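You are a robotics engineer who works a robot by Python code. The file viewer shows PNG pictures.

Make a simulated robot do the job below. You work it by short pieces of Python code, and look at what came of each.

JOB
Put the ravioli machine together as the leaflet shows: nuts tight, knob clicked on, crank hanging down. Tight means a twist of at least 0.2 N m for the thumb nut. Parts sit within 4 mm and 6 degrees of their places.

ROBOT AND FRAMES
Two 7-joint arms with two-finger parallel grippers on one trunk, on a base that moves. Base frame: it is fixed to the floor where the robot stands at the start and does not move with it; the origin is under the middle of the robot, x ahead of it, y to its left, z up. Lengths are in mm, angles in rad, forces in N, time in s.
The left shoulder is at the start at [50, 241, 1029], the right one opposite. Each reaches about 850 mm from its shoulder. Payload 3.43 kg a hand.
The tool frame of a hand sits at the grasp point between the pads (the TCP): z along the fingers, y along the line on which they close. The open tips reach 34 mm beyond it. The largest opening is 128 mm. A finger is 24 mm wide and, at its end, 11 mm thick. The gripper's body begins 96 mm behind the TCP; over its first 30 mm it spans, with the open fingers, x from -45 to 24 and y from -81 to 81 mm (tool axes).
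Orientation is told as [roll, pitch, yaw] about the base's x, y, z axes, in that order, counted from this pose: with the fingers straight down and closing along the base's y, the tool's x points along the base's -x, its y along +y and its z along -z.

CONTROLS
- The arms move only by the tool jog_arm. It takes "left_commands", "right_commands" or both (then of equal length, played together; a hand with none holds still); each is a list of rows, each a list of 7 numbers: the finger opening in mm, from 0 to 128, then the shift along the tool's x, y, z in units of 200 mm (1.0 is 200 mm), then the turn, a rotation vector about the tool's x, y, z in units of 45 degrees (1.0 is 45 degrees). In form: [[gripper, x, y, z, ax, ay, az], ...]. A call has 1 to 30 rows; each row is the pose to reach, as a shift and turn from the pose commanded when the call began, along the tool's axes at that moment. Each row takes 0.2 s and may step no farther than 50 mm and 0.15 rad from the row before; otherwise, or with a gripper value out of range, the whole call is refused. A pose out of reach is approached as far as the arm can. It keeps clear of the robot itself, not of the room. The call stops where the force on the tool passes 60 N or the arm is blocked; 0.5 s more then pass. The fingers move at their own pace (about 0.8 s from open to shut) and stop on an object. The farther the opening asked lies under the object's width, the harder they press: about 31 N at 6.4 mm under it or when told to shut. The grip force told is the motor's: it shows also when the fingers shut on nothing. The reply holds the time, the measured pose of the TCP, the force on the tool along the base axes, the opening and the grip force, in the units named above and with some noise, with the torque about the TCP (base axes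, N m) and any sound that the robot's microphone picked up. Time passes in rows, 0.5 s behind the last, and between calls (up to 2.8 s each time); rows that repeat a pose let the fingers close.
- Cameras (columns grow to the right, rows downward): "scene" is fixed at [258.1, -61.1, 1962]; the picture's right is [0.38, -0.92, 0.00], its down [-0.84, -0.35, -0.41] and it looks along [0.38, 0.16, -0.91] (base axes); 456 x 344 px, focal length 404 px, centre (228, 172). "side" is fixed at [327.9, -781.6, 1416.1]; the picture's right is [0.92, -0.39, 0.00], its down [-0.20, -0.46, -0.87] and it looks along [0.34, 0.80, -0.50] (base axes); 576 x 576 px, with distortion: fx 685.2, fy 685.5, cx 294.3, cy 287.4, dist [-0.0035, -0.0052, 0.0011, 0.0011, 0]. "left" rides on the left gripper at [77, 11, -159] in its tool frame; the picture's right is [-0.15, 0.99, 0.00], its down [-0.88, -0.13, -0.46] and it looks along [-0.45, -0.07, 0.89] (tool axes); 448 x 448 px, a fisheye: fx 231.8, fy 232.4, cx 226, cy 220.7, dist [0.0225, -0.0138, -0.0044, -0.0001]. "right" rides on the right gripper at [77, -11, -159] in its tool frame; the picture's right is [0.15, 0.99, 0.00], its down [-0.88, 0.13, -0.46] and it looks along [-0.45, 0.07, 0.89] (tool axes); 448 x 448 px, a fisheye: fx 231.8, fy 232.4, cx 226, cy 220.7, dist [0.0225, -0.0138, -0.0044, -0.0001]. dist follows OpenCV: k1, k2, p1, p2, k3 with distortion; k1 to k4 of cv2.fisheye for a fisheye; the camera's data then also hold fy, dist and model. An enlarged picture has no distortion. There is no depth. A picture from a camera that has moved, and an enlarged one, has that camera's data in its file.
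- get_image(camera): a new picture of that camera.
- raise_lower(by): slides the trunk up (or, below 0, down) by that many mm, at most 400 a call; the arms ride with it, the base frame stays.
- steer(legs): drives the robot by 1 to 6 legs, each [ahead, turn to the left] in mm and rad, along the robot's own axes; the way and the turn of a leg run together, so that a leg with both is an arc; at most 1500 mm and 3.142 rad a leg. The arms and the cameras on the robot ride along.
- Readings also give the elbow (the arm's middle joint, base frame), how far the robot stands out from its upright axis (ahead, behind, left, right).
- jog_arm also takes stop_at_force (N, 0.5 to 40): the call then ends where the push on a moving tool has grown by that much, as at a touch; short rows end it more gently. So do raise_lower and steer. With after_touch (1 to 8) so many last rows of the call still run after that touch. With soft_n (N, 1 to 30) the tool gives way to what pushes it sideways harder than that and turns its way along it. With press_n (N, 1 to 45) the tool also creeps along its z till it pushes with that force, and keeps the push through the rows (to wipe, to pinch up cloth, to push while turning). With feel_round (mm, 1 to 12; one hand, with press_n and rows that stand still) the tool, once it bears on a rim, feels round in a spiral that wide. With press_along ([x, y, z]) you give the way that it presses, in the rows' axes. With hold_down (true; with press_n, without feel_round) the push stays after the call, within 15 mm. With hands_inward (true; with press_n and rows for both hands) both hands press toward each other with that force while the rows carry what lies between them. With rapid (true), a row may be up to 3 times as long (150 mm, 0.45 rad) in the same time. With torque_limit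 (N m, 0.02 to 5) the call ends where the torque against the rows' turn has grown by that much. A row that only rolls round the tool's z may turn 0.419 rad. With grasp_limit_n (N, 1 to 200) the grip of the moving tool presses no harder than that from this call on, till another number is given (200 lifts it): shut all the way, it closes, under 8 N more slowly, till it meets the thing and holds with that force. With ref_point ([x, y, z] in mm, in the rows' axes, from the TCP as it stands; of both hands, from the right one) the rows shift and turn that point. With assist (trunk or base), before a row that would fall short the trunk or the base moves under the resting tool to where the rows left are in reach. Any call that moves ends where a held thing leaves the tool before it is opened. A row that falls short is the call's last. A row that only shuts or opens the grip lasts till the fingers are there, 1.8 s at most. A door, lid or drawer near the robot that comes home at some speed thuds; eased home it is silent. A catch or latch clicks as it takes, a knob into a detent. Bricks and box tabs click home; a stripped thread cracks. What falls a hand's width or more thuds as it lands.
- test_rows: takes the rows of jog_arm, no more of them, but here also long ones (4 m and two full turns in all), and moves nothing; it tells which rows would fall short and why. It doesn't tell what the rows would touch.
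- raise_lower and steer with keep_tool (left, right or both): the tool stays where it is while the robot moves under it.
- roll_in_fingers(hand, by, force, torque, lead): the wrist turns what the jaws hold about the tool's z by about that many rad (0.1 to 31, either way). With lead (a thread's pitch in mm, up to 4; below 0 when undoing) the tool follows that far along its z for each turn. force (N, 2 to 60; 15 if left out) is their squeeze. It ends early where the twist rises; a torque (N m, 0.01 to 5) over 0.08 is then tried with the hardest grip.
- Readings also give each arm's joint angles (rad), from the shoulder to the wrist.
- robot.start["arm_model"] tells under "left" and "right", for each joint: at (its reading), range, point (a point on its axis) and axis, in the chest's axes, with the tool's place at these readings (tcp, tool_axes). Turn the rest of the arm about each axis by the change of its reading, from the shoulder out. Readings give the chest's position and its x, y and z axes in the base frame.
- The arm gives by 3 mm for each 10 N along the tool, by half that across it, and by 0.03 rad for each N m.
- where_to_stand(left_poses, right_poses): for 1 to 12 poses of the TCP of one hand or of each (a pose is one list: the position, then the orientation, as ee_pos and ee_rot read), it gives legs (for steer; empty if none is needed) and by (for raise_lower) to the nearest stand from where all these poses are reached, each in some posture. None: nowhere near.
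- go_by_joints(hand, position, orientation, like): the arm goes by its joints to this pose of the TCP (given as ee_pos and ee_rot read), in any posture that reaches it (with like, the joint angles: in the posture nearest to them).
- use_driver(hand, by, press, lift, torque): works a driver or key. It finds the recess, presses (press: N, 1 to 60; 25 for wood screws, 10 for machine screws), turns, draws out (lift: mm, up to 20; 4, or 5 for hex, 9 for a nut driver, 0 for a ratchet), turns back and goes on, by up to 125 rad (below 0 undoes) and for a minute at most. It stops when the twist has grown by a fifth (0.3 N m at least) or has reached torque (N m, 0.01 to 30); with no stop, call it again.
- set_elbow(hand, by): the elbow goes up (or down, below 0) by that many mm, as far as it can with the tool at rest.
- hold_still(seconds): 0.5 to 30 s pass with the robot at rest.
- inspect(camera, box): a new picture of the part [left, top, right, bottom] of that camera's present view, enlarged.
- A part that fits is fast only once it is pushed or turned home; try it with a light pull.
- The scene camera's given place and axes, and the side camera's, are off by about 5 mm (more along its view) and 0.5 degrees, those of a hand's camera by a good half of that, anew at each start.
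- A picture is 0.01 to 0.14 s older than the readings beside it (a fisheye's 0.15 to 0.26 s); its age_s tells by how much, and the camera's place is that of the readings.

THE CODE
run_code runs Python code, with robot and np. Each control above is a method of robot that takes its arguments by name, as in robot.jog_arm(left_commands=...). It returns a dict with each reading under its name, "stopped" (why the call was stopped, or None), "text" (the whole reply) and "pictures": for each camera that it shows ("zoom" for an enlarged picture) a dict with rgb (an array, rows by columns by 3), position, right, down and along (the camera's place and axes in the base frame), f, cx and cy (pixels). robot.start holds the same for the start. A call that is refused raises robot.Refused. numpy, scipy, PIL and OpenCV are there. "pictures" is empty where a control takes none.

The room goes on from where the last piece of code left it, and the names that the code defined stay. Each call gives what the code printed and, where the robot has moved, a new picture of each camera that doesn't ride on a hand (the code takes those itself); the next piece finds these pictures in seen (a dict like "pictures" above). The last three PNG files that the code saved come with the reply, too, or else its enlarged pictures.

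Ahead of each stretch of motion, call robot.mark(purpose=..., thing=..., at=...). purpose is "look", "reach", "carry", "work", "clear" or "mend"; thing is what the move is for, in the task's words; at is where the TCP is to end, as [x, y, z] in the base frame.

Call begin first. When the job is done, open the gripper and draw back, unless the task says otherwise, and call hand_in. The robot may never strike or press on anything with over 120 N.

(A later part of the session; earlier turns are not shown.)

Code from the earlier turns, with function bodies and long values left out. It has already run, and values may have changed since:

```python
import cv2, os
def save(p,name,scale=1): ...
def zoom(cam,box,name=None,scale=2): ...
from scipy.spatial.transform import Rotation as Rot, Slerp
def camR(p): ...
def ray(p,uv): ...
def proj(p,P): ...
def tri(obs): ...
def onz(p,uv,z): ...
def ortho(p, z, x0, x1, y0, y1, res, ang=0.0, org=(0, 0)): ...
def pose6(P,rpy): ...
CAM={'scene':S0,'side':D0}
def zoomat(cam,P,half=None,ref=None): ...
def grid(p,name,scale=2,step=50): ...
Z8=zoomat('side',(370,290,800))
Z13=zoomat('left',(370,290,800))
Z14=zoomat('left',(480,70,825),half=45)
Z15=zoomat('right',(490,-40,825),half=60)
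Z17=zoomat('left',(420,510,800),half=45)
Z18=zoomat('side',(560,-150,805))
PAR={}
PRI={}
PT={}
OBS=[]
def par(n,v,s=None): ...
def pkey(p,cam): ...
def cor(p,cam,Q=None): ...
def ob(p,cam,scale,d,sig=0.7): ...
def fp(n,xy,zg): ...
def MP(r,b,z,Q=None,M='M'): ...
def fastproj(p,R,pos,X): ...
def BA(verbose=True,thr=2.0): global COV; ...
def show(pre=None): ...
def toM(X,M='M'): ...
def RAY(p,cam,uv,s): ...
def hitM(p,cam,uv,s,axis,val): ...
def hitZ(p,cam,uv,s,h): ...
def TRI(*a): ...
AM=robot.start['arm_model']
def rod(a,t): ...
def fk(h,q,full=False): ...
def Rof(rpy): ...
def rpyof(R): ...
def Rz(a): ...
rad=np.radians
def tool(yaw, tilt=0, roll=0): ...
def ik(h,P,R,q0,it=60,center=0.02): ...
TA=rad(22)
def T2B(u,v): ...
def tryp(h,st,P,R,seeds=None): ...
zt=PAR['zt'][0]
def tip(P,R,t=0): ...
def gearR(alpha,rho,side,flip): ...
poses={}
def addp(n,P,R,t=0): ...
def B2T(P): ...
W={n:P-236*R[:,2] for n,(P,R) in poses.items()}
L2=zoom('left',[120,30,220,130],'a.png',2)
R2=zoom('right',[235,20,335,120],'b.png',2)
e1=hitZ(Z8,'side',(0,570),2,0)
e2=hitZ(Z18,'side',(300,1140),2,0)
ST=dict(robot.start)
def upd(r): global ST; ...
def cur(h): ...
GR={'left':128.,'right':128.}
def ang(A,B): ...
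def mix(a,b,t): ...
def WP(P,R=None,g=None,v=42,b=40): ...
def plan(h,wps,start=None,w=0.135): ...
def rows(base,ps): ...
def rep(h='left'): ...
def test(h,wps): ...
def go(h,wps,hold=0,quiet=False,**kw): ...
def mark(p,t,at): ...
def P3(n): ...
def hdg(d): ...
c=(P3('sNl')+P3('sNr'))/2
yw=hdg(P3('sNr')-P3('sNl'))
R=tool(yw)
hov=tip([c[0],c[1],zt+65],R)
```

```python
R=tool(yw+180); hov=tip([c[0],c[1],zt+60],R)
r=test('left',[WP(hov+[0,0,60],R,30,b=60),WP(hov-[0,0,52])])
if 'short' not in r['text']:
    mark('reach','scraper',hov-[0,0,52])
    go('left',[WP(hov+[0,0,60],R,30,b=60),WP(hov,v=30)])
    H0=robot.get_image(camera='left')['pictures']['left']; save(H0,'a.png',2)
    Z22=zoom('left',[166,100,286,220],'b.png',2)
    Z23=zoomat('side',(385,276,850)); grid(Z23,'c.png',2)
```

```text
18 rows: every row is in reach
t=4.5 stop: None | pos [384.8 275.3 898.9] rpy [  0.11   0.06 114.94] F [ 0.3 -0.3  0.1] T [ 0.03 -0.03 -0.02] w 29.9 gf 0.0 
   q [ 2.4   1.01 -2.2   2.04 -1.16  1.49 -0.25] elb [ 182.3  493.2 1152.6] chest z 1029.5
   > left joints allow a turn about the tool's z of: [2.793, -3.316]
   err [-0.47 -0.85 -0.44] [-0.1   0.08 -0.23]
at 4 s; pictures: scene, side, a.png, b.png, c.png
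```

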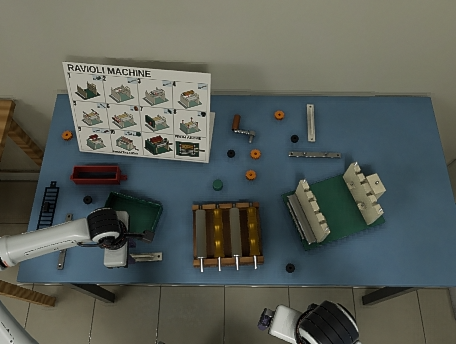

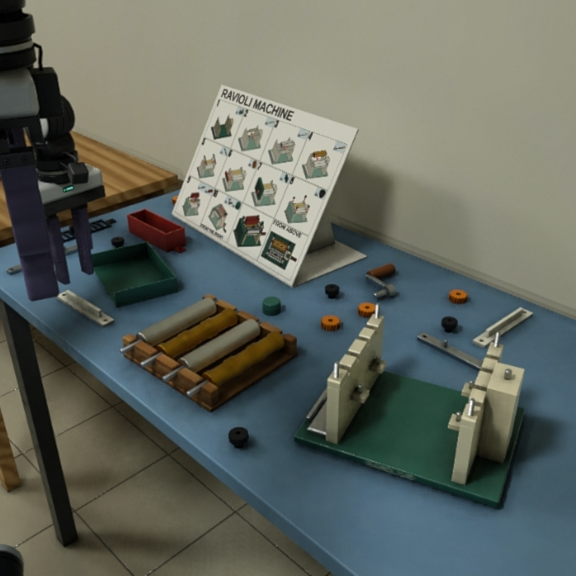

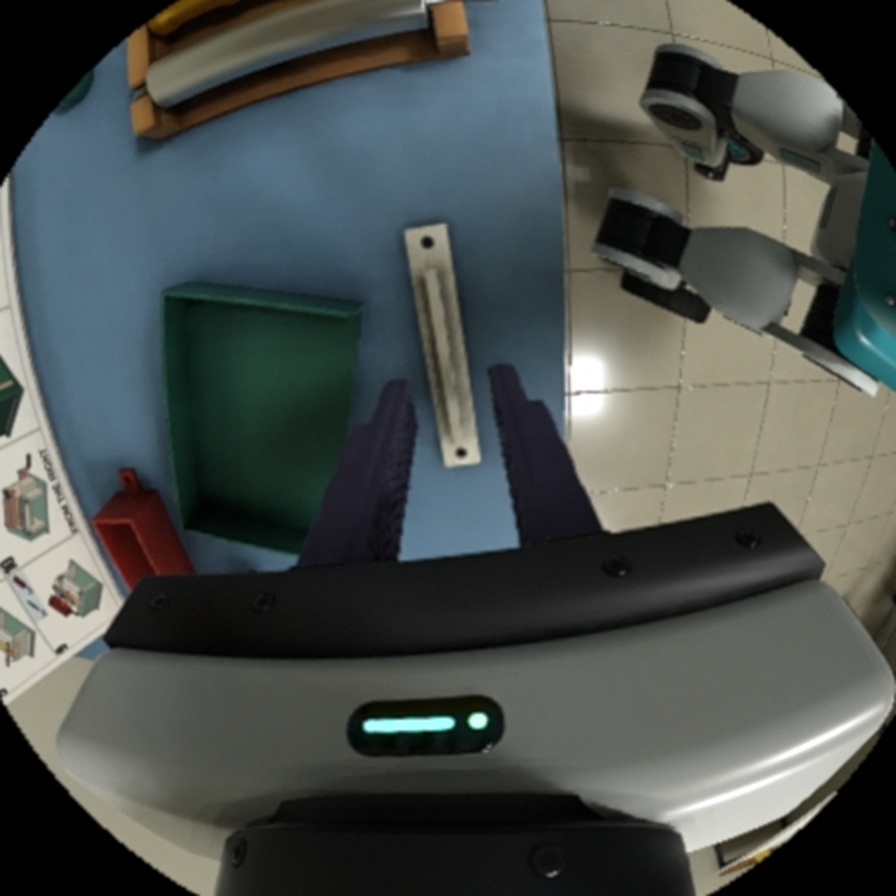

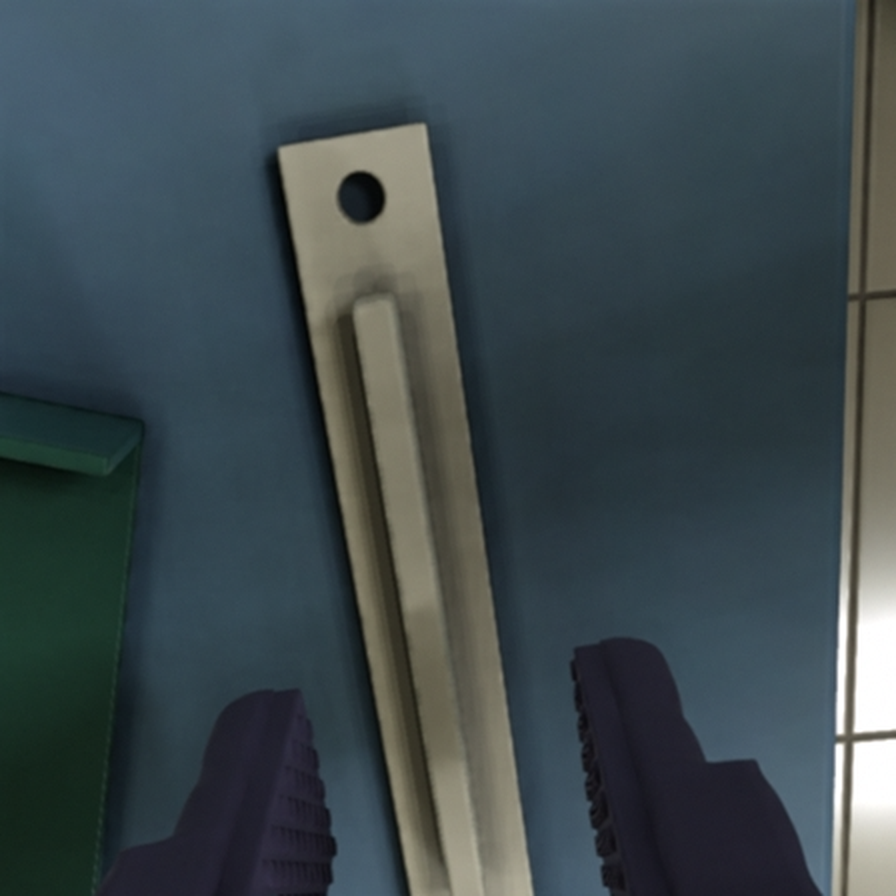

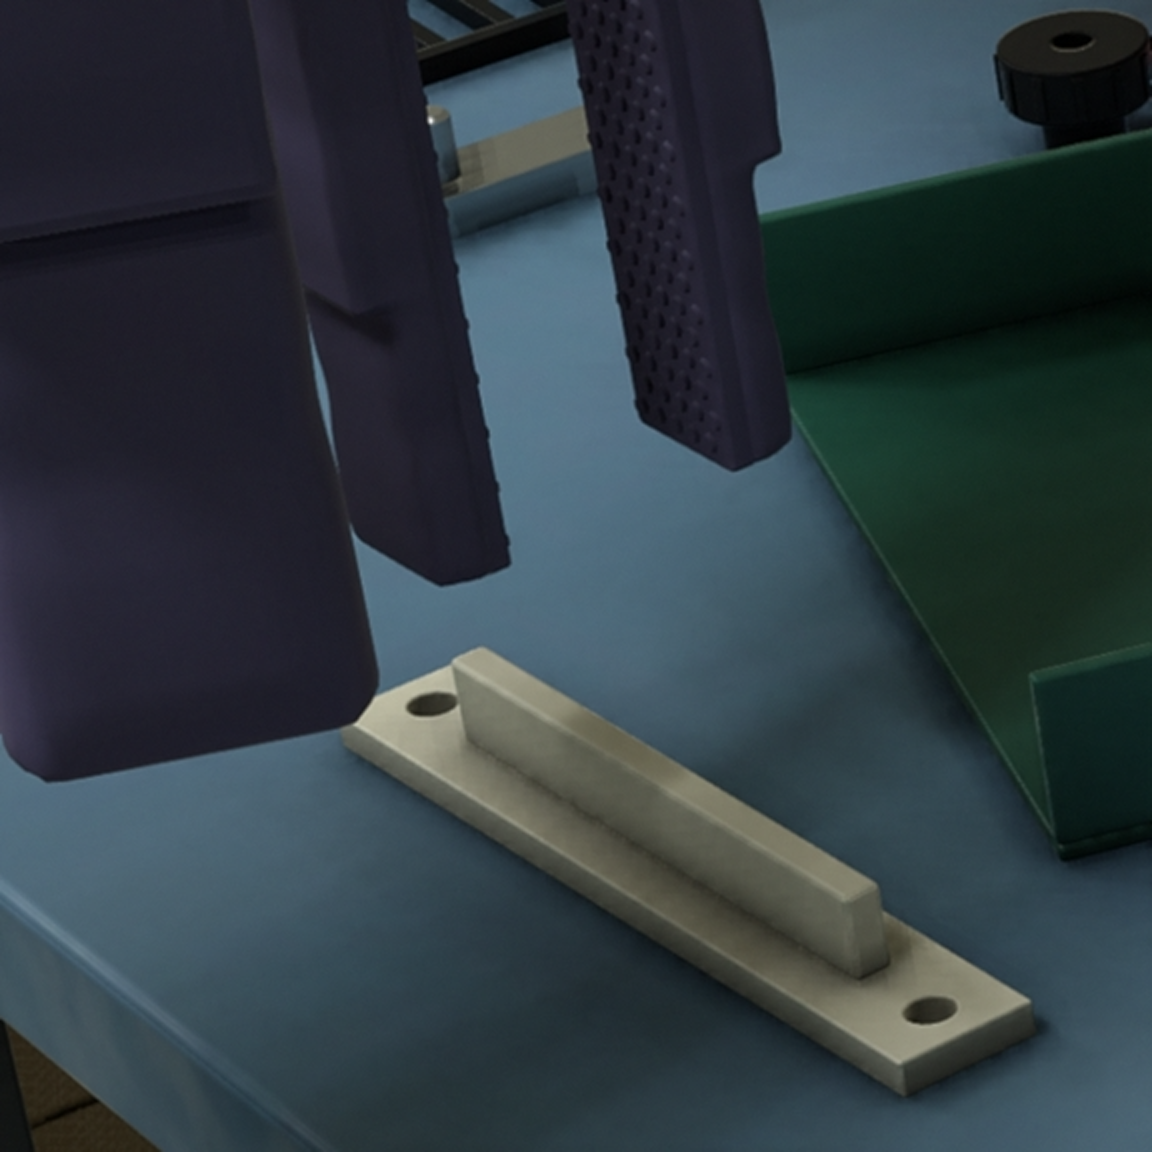

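```python
Z24=zoom('left',[188,172,263,247],'a.png',2)
Z25=zoomat('left',(585,430,815),half=45); grid(Z25,'b.png',2)
Z26=zoomat('left',(420,85,834),half=40); grid(Z26,'c.png',2)
```

```text
at 4 s; pictures: a.png, b.png, c.png
```

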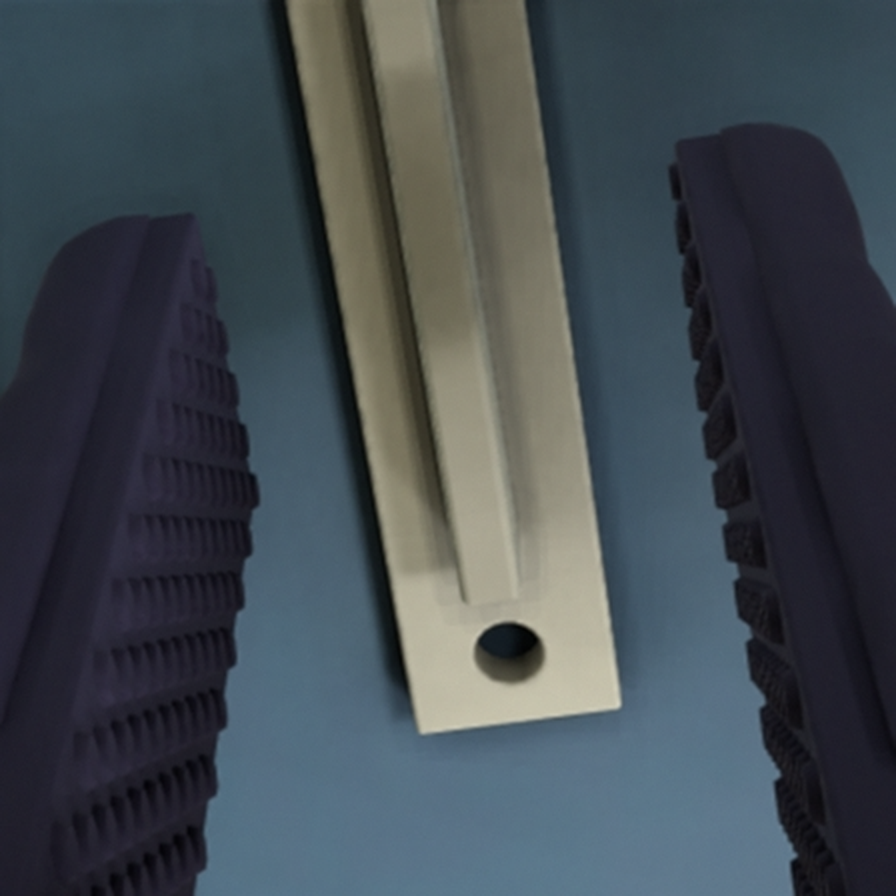

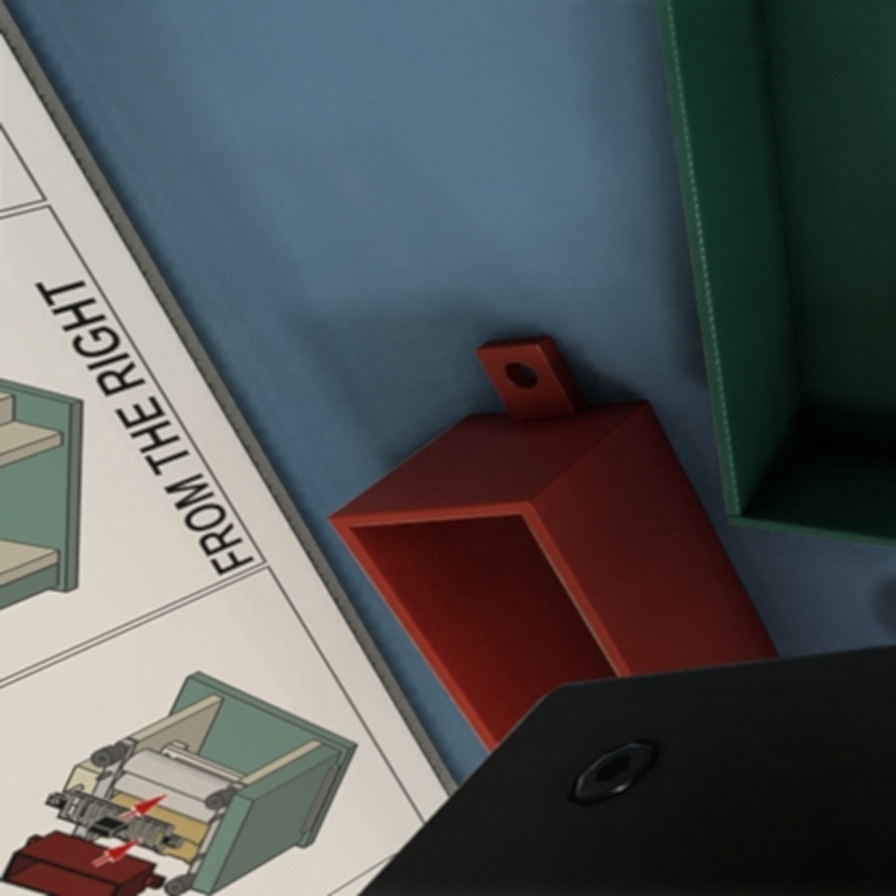

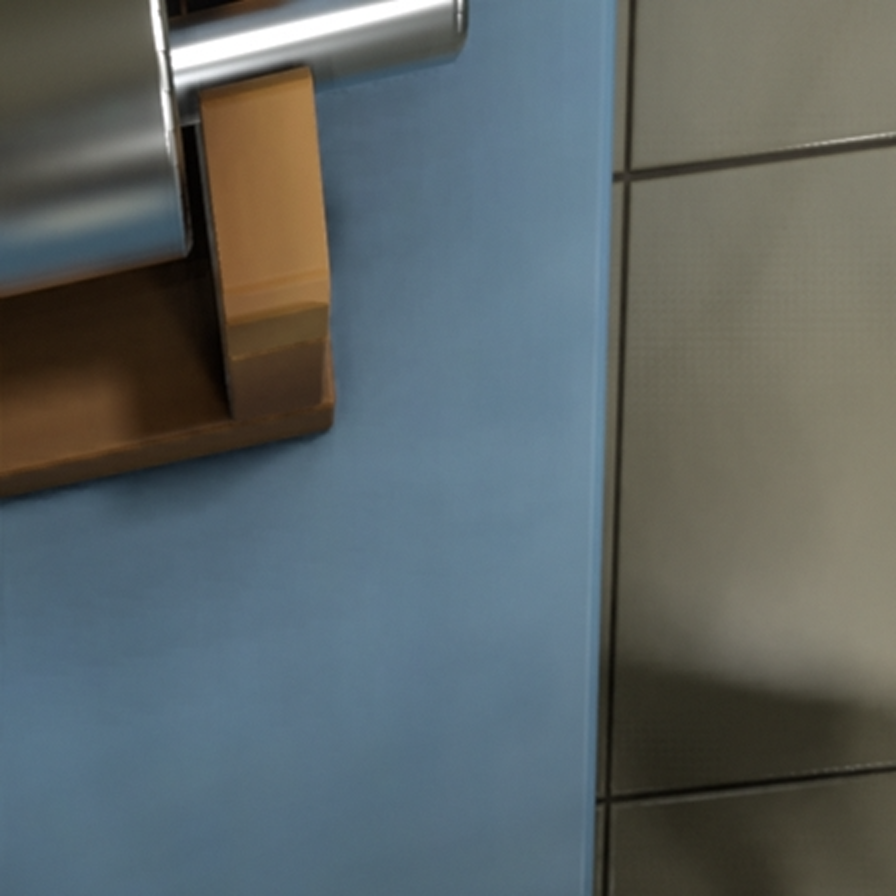

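```python
def camintool(p,P,R): return R.T@(p['position']-P), R.T@camR(p)
a=camintool(robot.start['pictures']['left'],np.array(robot.start['left_ee_pos']),Rof(robot.start['left_ee_rot'])); b=camintool(H0,*cur('left'))
print(a[0],b[0],Rot.from_matrix(a[1].T@b[1]).as_rotvec()*1000)
a=camintool(robot.start['pictures']['right'],np.array(robot.start['right_ee_pos']),Rof(robot.start['right_ee_rot'])); b2=camintool(robot.get_image(camera='right')['pictures']['right'],*cur('right'))
print(a[0],b2[0],Rot.from_matrix(a[1].T@b2[1]).as_rotvec()*1000)
print(b[1]); print(ST['text'])
print(Z22['position'],H0['position'],seen.keys())
```

```text
[  78.78   11.24 -158.22] [  76.11   12.47 -159.1 ] [-2.78 -1.56 -6.21]
[  77.38  -12.32 -160.39] [  77.38  -12.42 -160.49] [ 0.11  0.01 -0.04]
[[-0.14 -0.88 -0.45]
 [ 0.99 -0.13 -0.07]
 [ 0.   -0.46  0.89]]
time: 4.5
left_ee_pos: [384.8, 275.3, 898.9]
left_ee_rot: [0.002, 0.001, 2.006]
left_contact_force: [0.3, -0.3, 0.1]
left_wrist_torque: [0.03, -0.03, -0.02]
left_width: 29.9
left_grasp_force: 0.0
left_joint angles: [2.4, 1.009, -2.201, 2.042, -1.159, 1.485, -0.251]
left_elbow: [182.3, 493.2, 1152.6]
right_ee_pos: [328.1, -177.3, 1156.9]
right_ee_rot: [-0.001, 0.0, -0.002]
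right_contact_force: [0.0, -1.4, 0.7]
right_wrist_torque: [-0.02, 0.0, -0.01]
right_width: 128.1
right_grasp_force: 0.0
right_joint angles: [2.594, 0.616, -1.716, 1.552, -0.707, 2.012, -2.066]
right_elbow: [189.8, -402.5, 1253.1]
left joints allow a turn about the tool's z of: [2.793, -3.316]
trunk travel left (down, up): [-200.0, 201.0]
robot x, y, heading: [-0.6, -3.7, 0.002]
stands out: [454.0, 280.0, 566.0, 471.0]
chest position: [-0.1, 0.3, 1029.5]
chest axes: [[1.0, 0.0, -0.0001], [0.0, 1.0, 0.0], [0.0001, 0.0, 1.0]]
[ 405.8  201.3 1058.1] [ 405.8  201.3 1058.1] dict_keys(['scene', 'side'])
at 4 s; pictures: none, as the robot has not moved
```

```python
MOUNT={'left':(np.array([77.,11,-159]),b[1].copy()),'right':(np.array([77.,-11,-159]),b2[1].copy())}
def setpose(p,h,P,R):
    p['given']=p.get('given',(np.array(p['position']),camR(p)))
    p['position']=P+R@MOUNT[h][0]; p['right'],p['down'],p['along']=(R@MOUNT[h][1]).T; p['tool']=(P.copy(),R.copy()); return p
S_={h:(np.array(robot.start[h+'_ee_pos']),Rof(robot.start[h+'_ee_rot'])) for h in ('left','right')}
for k in [k for k in PAR if k.startswith('n_')]: del PAR[k]; del PRI[k]
for p,h in [(Z13,'left'),(Z14,'left'),(Z17,'left'),(Z15,'right')]: setpose(p,h,*S_[h])
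NS=[.35,.35,.35,.001,.001,.001]
for o in OBS:
    if o[1] in S_:
        setpose(o[0],o[1],*S_[o[1]]); 
        if pkey(o[0],o[1]) not in PAR: par(pkey(o[0],o[1]),np.zeros(6),NS)
for p in (Z22,Z24,Z25,Z26,H0): setpose(p,'left',*cur('left'))
for c_ in ('left','right'): par('c_'+c_,np.zeros(6),[2.5,2.5,3,.006,.006,.006])
def ob(p,cam,scale,d,sig=0.7):
    pp={a:b for a,b in p.items() if a!='rgb'}
    if cam in('left','right') and pkey(p,cam) not in PAR: par(pkey(p,cam),np.zeros(6),NS)
    for n,uv in d.items(): OBS.append((pp,cam,n,np.array(uv,float)/scale,sig))
def zoom(cam,box,name=None,scale=2):
    z=robot.inspect(camera=cam,box=[int(b) for b in box])['pictures']['zoom']
    if cam in MOUNT: setpose(z,cam,*cur(cam))
    z['cam']=cam
    if name: grid(z,name,scale)
    return z
def snap(cam):
    z=robot.get_image(camera=cam)['pictures'][cam]
    if cam in MOUNT: setpose(z,cam,*cur(cam))
    z['cam']=cam; return z
def zoomat(cam,P,half=None,name=None):
    ref=CAM[cam] if cam in CAM else snap(cam)
    uv=proj(cor(ref,cam),P); H,W=ref['rgb'].shape[:2]
    hw=half or W/12; hh=hw*H/W
    u=min(max(uv[0],hw),W-hw); v=min(max(uv[1],hh),H-hh); l=int(round(u-hw)); t=int(round(v-hh))
    return zoom(cam,[l,t,min(W,l+int(round(2*hw))),min(H,t+int(round(2*hh)))],name,2.5 if cam=='scene' else 2)
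def toolpose(p,h,Q=None):
    Q=Q or PAR; d=Q.get(pkey(p,h),np.zeros(6)); Rc=camR(p); R2=Rc@cv2.Rodrigues(d[3:].copy())[0]; pos=p['position']+Rc@d[:3]
    Rt=R2@MOUNT[h][1].T; return pos-Rt@MOUNT[h][0],Rt
par('fing',[10,0.5,34],[3,1.5,0.5])
def finger(tag,p,h,w):
    pp={a:b for a,b in p.items() if a!='rgb'}
    if pkey(p,h) not in PAR: par(pkey(p,h),np.zeros(6),NS)
    for nx,sx in (('p',1),('m',-1)):
        for ny,sy in (('p',1),('m',-1)):
            def f(Q,sx=sx,sy=sy):
                P,R=toolpose(pp,h,Q); a=Q['fing']; return P+R@np.array([sx*a[0],sy*(w/2+a[1]),a[2]])
            PT[tag+nx+ny]=f
finger('fA',Z24,'left',29.9)
ob(Z22,'left',2,dict(sNr=(361,197)));ob(Z24,'left',2,dict(sNl=(510,653),fApm=(193,213),fApp=(676,142)))
ob(Z25,'left',2,dict(hopr=(521,375),hopFR=(329,518),hopNR=(533,502),hopNRb=(647,402),covFL=(728,520)))
ob(Z23,'side',2,dict(fApp=(510,562),fApm=(733,470),fAmm=(641,419)),1.2)
BA(); show(['c_','zt','M','fing','p_sN','stud','pin','hscr'])
```

```text
rms 0.5273973585628873
  big scene boxFL [ 2.08 -0.27]
  big left hopNR [-2.07 -0.48]
c_scene [-0.17 -1.13 -5.6  -0.19  3.75  5.93] +- [2.18 2.03 2.72 1.52 1.95 2.44]
c_side [ 3.6   2.01 -1.6   3.01 -4.39 -0.34] +- [2.65 1.11 2.98 0.78 2.23 1.35]
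c_left [ 0.8   0.91  4.3   1.54 -3.63  8.02] +- [0.31 0.68 0.83 2.27 1.61 2.32]
c_right [-2.44 -0.15 -0.12 -0.38 -7.93 -4.65] +- [2.44 2.05 2.23 3.9  4.44 4.31]
zt [799.92] +- [0.87]
hscr [5.29] +- [0.48]
M [ 744.05 -205.32  -48.31] +- [1.63 1.48 0.15]
stud [ 80.72  73.51 132.79] +- [0.25 0.23 0.67]
pin [62.69 34.24 77.11] +- [0.2  0.14 0.59]
p_sNl [362.23 331.91] +- [0.47 0.56]
p_sNr [415.28 217.92] +- [0.43 0.46]
fing [11.45  2.87 33.94] +- [0.29 0.09 0.49]
at 4 s; pictures: none, as the robot has not moved
```

```python
zt=PAR['zt'][0]
c=(P3('sNl')+P3('sNr'))/2; yw=hdg(P3('sNr')-P3('sNl'))+180
R=tool(yw); G=tip([c[0],c[1],zt+8],R)
mark('reach','scraper',G)
go('left',[WP(G+[0,0,25],R,22,v=25,b=15),WP(G,v=14)])
def grip(h,g,n=1,**kw):
    r=upd(robot.jog_arm(**{h+'_commands':[[g,0,0,0,0,0,0]]*n},**kw)); GR[h]=g; rep(h); return r
Z27=zoomat('side',(388,275,815),name='a.png')
Z28=zoom('left',[166,100,286,220],'b.png')
```

```text
t=5.6 stop: None | pos [388.1 275.5 841.5] rpy [  0.     0.   115.28] F [-0.1 -0.1 -0.2] T [-0.01  0.01  0.01] w 22.8 gf 0.0 
   q [ 2.22  1.04 -2.18  2.08 -1.31  1.4  -0.21] elb [ 194.4  497.9 1123.2] chest z 1028.8
   > left joints allow a turn about the tool's z of: [2.793, -3.316]
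   err [-0.66  0.58 -0.42] [0.   0.   0.32]
at 6 s; pictures: scene, side, a.png, b.png
```

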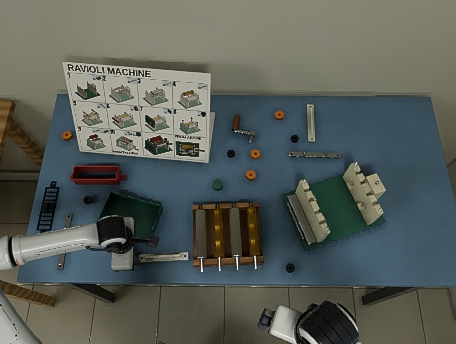

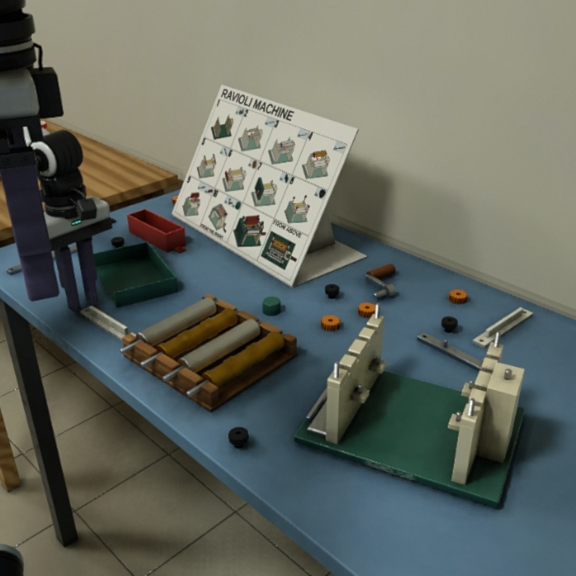

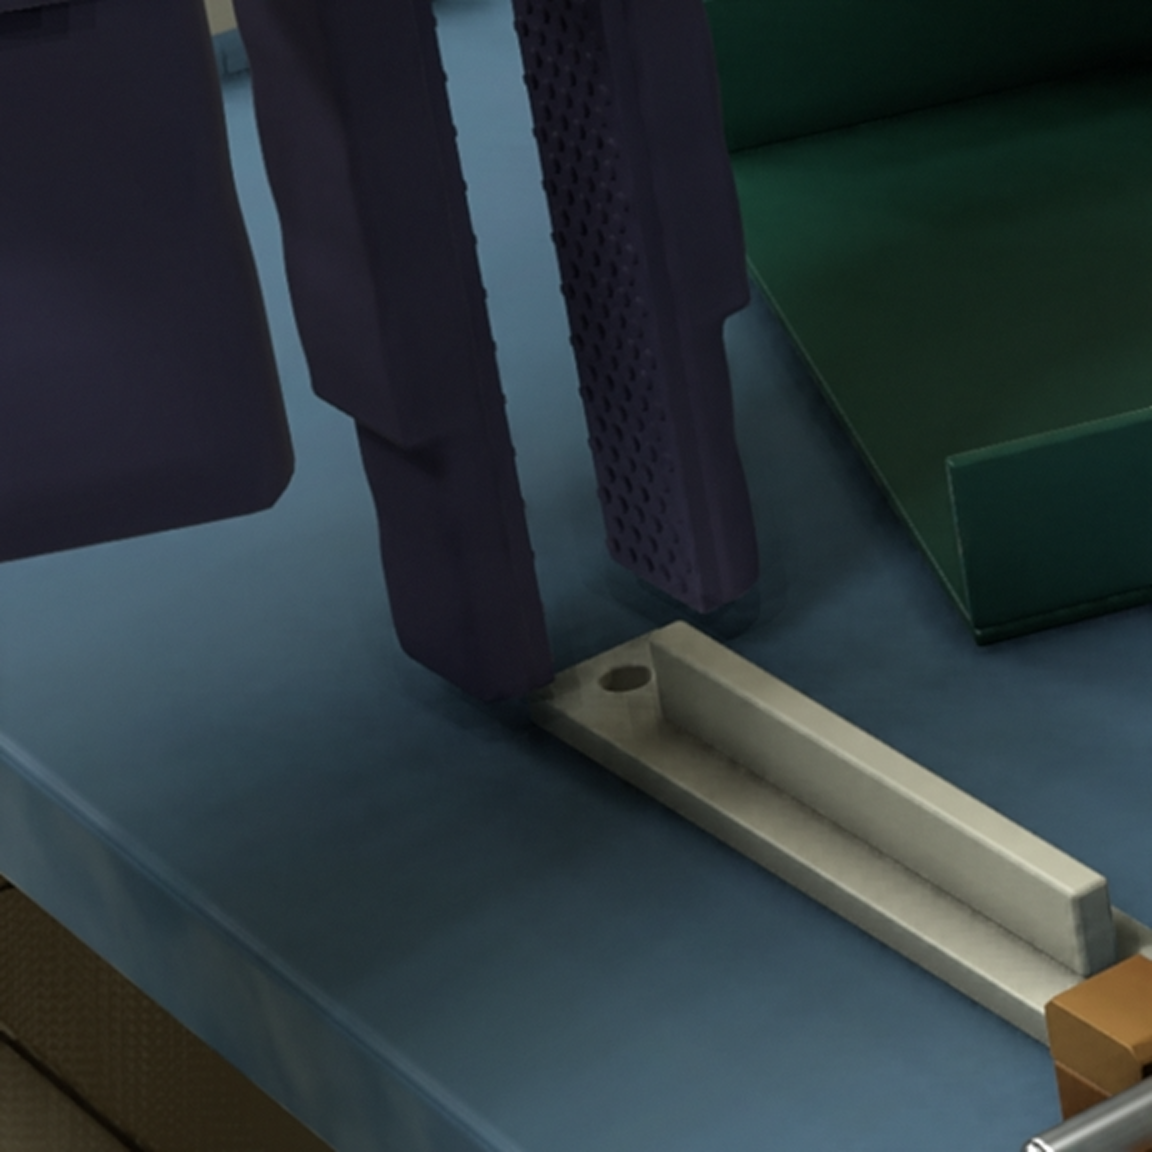

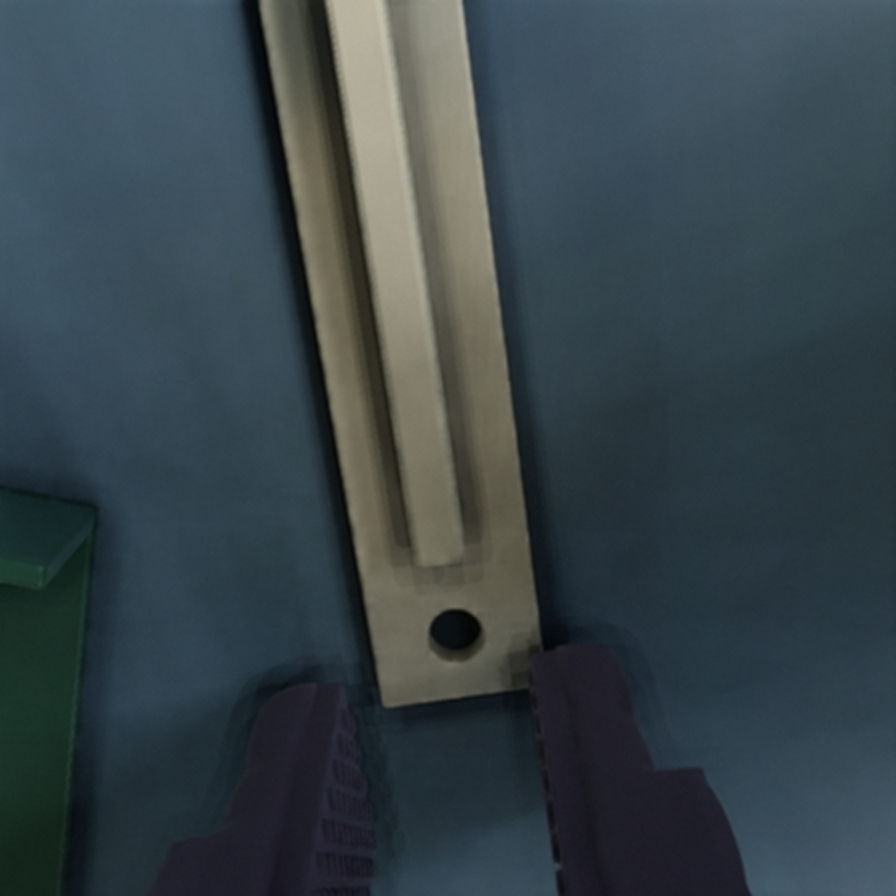

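```python
Z29=zoomat('left',(448,147,805),half=50,name='a.png')
Z30=zoomat('scene',(440,170,805),half=45,name='b.png')
Z31=zoomat('side',(470,40,825),name='c.png')
print(hitZ(Z28,'left',(456,635),2,5.3),hitZ(Z27,'side',(625,678),2,5.3))
```

```text
[391.57 260.89 805.22] [391.89 261.41 805.22]
at 6 s; pictures: a.png, b.png, c.png
```

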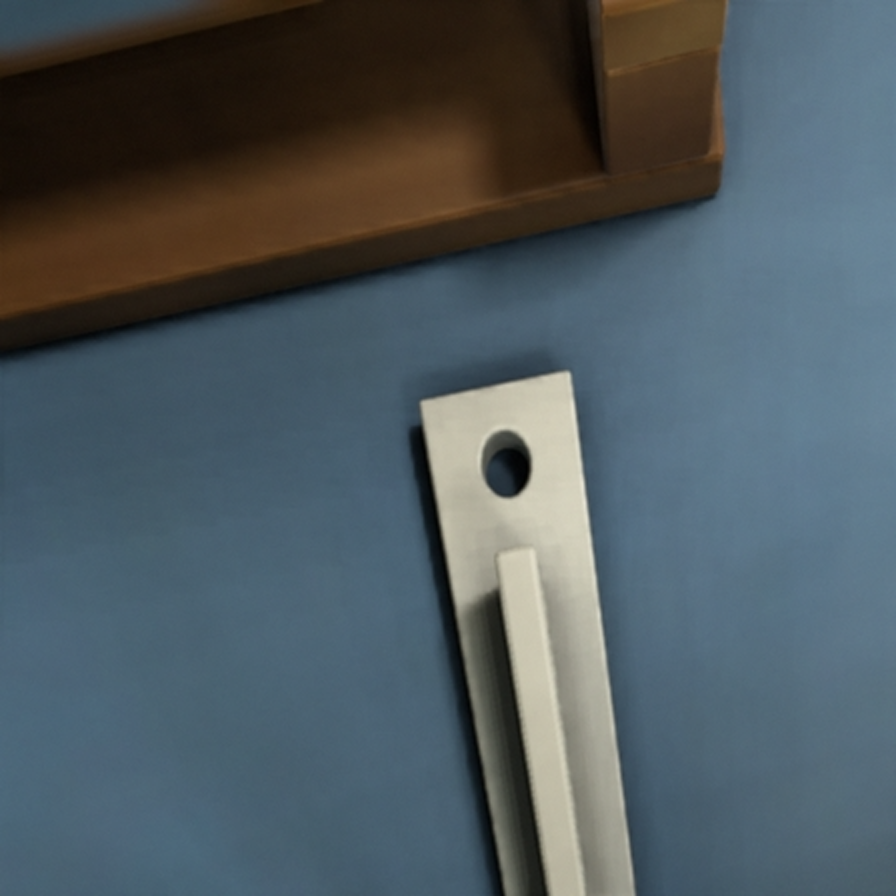

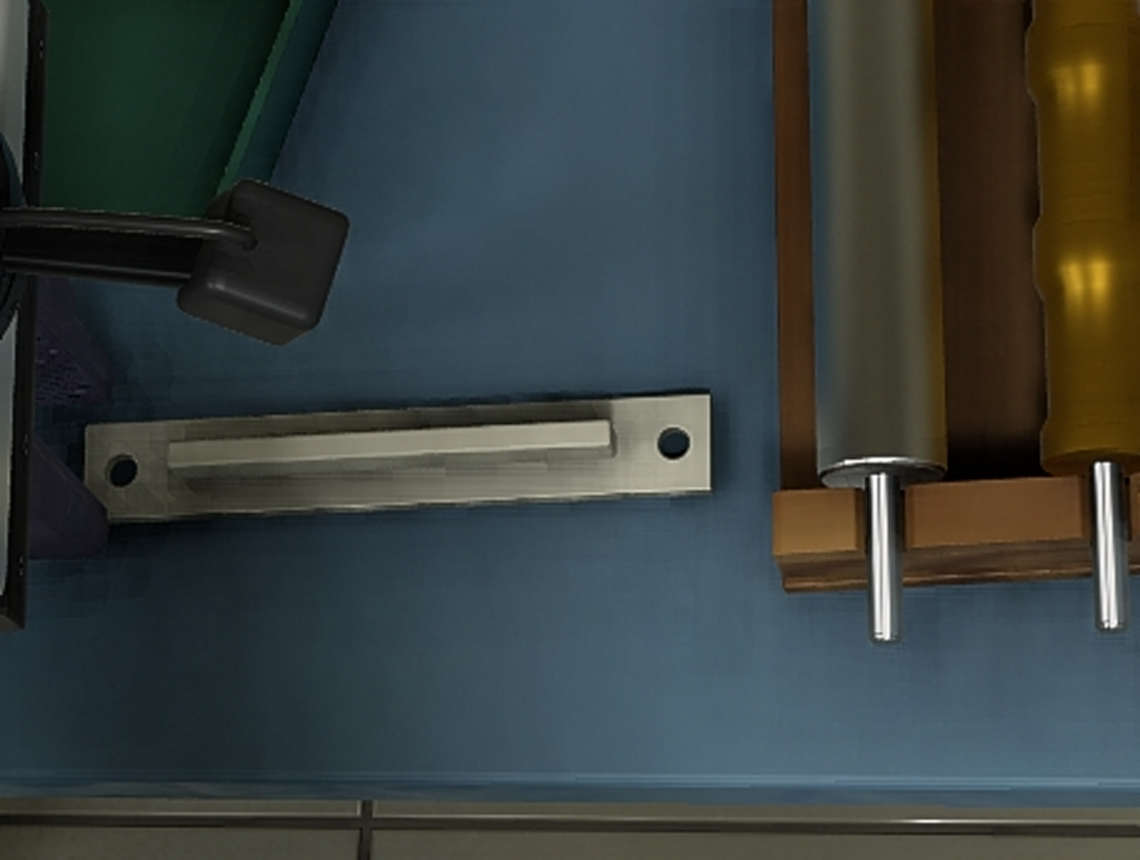

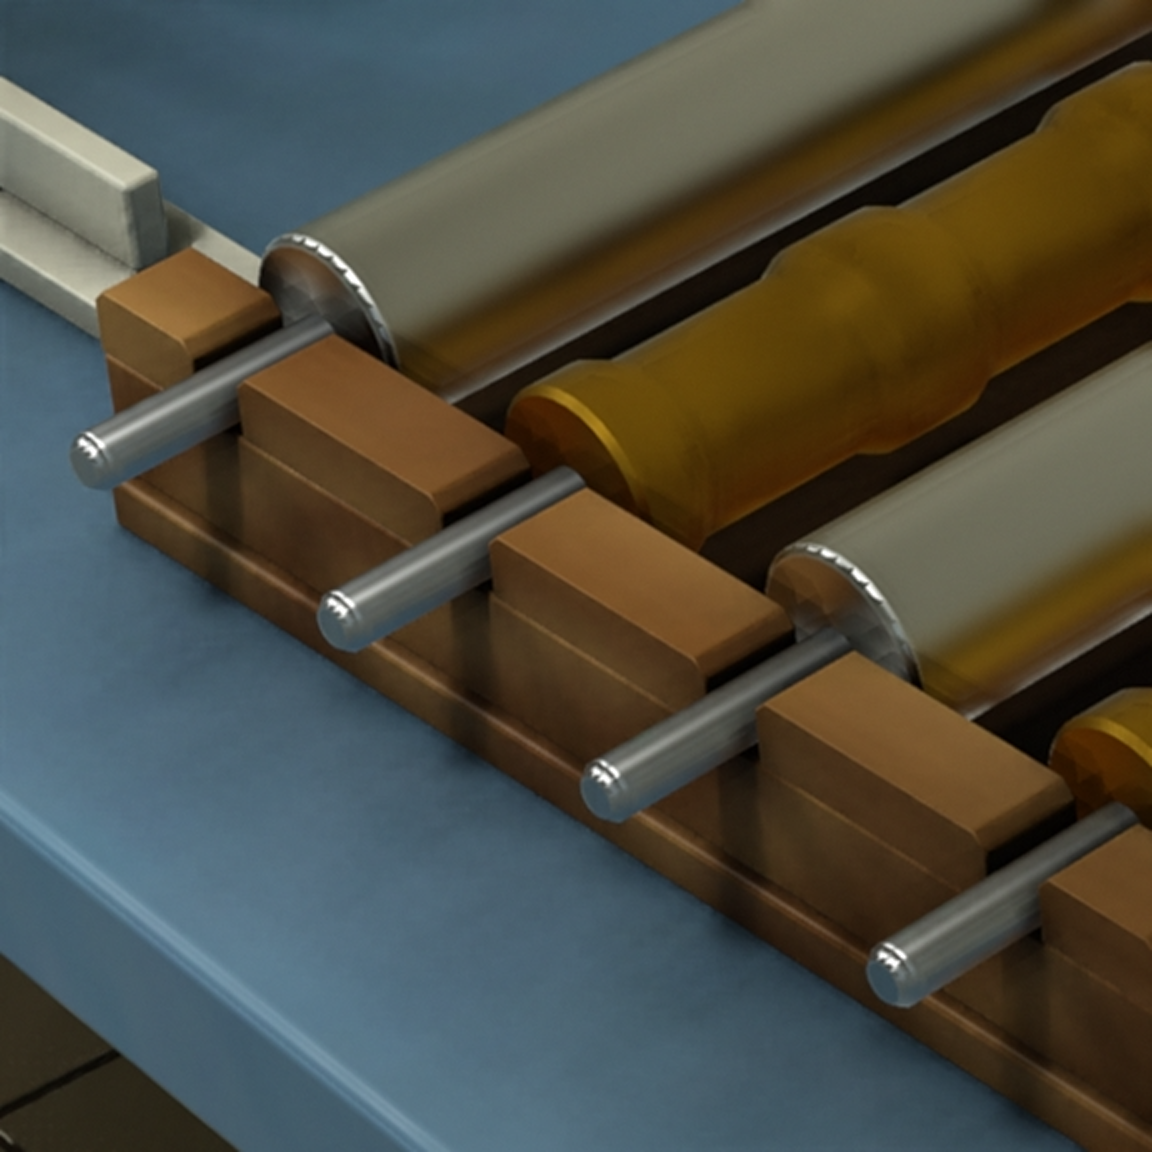

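```python
fp('sNl2',(391.7,261.1),'hscr'); fp('sNr2',(444,147),'hscr')
finger('fB',Z28,'left',22.8)
ob(Z28,'left',2,dict(sNl2=(456,635),fBpm=(340,685),fBpp=(531,655))); ob(Z29,'left',2,dict(sNr2=(506,463)))
ob(Z27,'side',2,dict(sNl2=(625,678))); ob(Z27,'side',2,dict(fBpp=(552,680),fBpm=(702,614),fBmm=(611,559)),1.5)
ob(Z30,'scene',2.5,dict(sNl2=(122,471),sNr2=(674,443)))
BA(); show(['c_','zt','M','fing','p_sN','hscr']); zt=PAR['zt'][0]
c=(P3('sNl2')+P3('sNr2'))/2; yw=hdg(P3('sNr2')-P3('sNl2'))+180; print(c,yw)
R=tool(yw); G=tip([c[0],c[1],zt+8],R); P0,_=cur('left')
mark('mend','scraper',G)
go('left',[WP((P0+G)/2+[0,0,14],R,22,v=20,b=25),WP(G,v=16)])
Z32=zoom('left',[140,60,310,230],'b.png')
```

```text
rms 1.0874612742152694
  big scene boxFL [ 2.09 -0.25]
  big left fApm [ 3.57 -0.12]
  big left fApp [-2.26  1.08]
  big left hopNR [-1.96 -0.45]
  big left fBpm [-7.77 -0.46]
  big left fBpp [ 9.82 -1.52]
  big side fBpp [-3.58  2.39]
  big side fBpm [ 3.07 -1.41]
  big side fBmm [ 2.87 -1.2 ]
c_scene [-0.73 -0.99 -6.37 -0.22  4.34  7.02] +- [2.11 1.96 2.62 1.51 1.89 2.39]
c_side [ 2.49  2.46 -2.37  3.18 -3.37  0.1 ] +- [2.59 1.07 2.86 0.76 2.19 1.33]
c_left [ 0.67  1.03  3.94  2.08 -3.37  8.45] +- [0.35 0.65 0.8  2.14 1.59 2.32]
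c_right [-2.48 -0.3  -0.19  0.18 -8.02 -4.17] +- [2.45 2.05 2.23 3.89 4.45 4.25]
zt [799.7] +- [0.79]
hscr [5.45] +- [0.45]
M [ 743.64 -205.78  -48.37] +- [1.52 1.44 0.15]
p_sNl [362.2  331.97] +- [0.39 0.5 ]
p_sNr [415.21 217.84] +- [0.36 0.41]
fing [11.44  2.61 33.94] +- [0.28 0.13 0.49]
p_sNl2 [391.7  260.97] +- [0.33 0.44]
p_sNr2 [444.36 148.01] +- [0.48 0.6 ]
[418.03 204.49 805.15] 114.99582554565414
t=7.2 stop: None | pos [418.3 204.6 842. ] rpy [ -0.11  -0.23 114.59] F [-0.4  0.1  0.1] T [ 0.02 -0.01  0.  ] w 22.8 gf 0.0 
   q [ 2.14  0.77 -2.11  1.96 -1.24  1.32 -0.1 ] elb [ 254.2  444.2 1147. ] chest z 1028.6
   > left joints allow a turn about the tool's z of: [2.967, -3.142]
   err [0.27 0.11 0.3 ] [ 0.26 -0.01 -0.4 ]
at 7 s; pictures: scene, side, b.png
```

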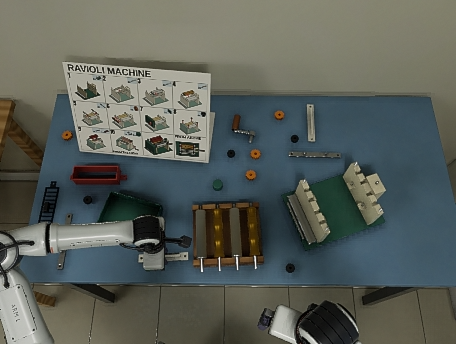

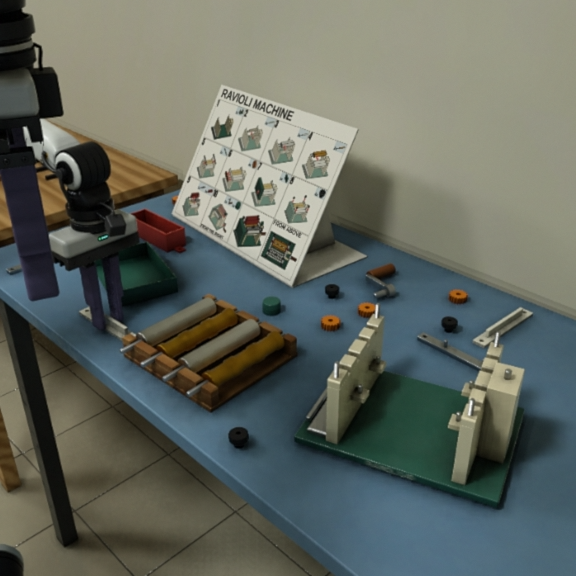

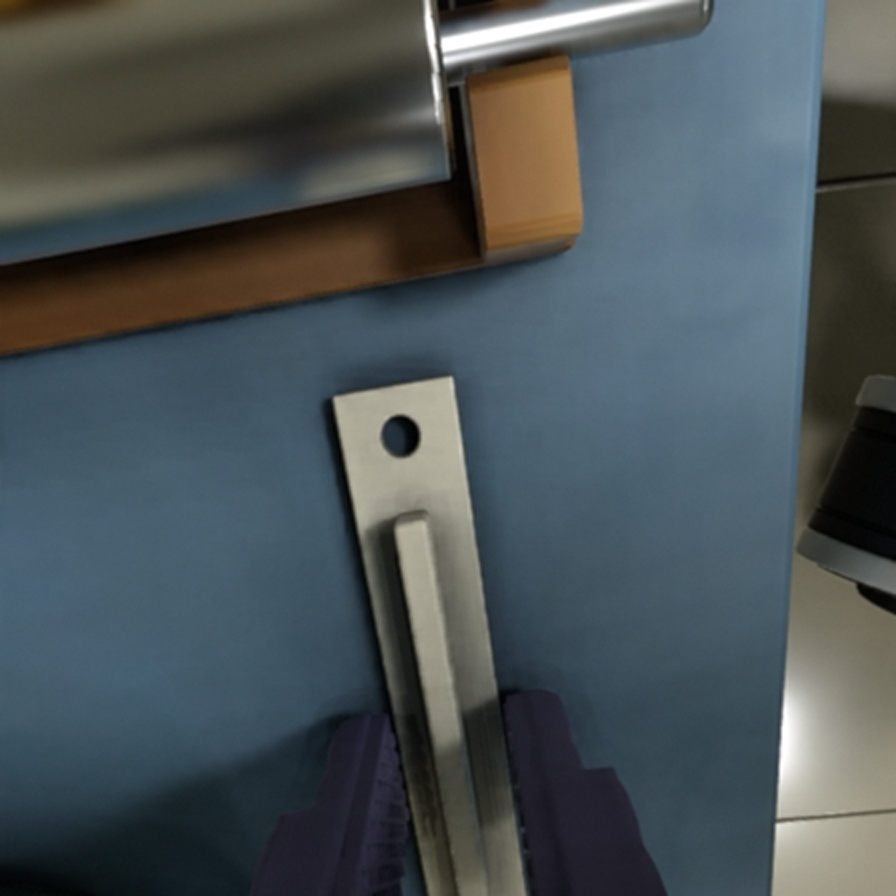

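```python
def finger(tag,p,h,w):
    pp={a:b for a,b in p.items() if a!='rgb'}
    if pkey(p,h) not in PAR: par(pkey(p,h),np.zeros(6),NS)
    par('n_w'+tag,w/2+1.5,2.5)
    for nx,sx in (('p',1),('m',-1)):
        for ny,sy in (('p',1),('m',-1)):
            def f(Q,sx=sx,sy=sy):
                P,R=toolpose(pp,h,Q); a=Q['fing']; return P+R@np.array([sx*a[0],sy*Q['n_w'+tag][0],a[2]])
            PT[tag+nx+ny]=f
finger('fA',Z24,'left',29.9); finger('fB',Z28,'left',22.8)
ob(Z32,'left',2,dict(sNr2=(400,436)))
BA(); show(['c_','zt','M','fing']); print(PAR['n_wfA'],PAR['n_wfB']); zt=PAR['zt'][0]
grip('left',0)
Z33=zoom('left',[140,60,310,230],'a.png')
P0,R=cur('left')
mark('carry','scraper',P0+[0,0,210])
go('left',[WP(P0+[0,0,60],v=25),WP([430,190,1050],tool(122))])
Z34=zoom('left',[166,80,286,200],'b.png')
Z35=zoomat('side',cur('left')[0]-[0,0,35],half=65,name='c.png')
```

```text
rms 0.5384152989027025
  big scene boxFL [ 2.09 -0.25]
c_scene [-0.75 -1.35 -7.03 -0.26  4.3   6.46] +- [2.09 1.95 2.45 1.5  1.86 2.26]
c_side [ 3.24  2.31 -2.99  3.12 -3.83 -0.19] +- [2.46 1.04 2.64 0.76 2.08 1.26]
c_left [ 0.75  1.16  3.7   2.34 -3.32  8.2 ] +- [0.29 0.57 0.77 1.99 1.5  2.17]
c_right [-2.56 -0.25 -0.34 -0.03 -8.14 -4.45] +- [2.47 2.05 2.22 3.87 4.46 4.26]
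zt [799.6] +- [0.76]
M [ 744.18 -205.82  -48.34] +- [1.4  1.3  0.14]
fing [11.4   0.5  33.96] +- [0.23 1.5  0.49]
[17.88] [12.42]
t=7.9 stop: None | pos [418.4 204.5 842.1] rpy [ -0.11  -0.23 114.59] F [ 0.4 -0.8  0.9] T [-0.03 -0.02  0.  ] w 4.9 gf 31.3 
   q [ 2.14  0.77 -2.11  1.96 -1.24  1.32 -0.1 ] elb [ 254.2  444.2 1147. ] chest z 1028.6
   > left joints allow a turn about the tool's z of: [2.967, -3.142]
t=9.8 stop: None | pos [ 430.1  189.1 1051.2] rpy [ -0.17   0.34 122.27] F [0.  0.6 0.4] T [-0.01  0.01 -0.01] w 4.9 gf 31.2 
   q [ 2.42  0.61 -1.94  1.56 -0.9   1.74 -0.13] elb [ 228.   407.2 1225.2] chest z 1027.6
   > left joints allow a turn about the tool's z of: [2.967, -3.316]
   err [ 0.1 -0.9  1.2] [-0.2  -0.33  0.27]
at 10 s; pictures: scene, side, a.png, b.png, c.png
```

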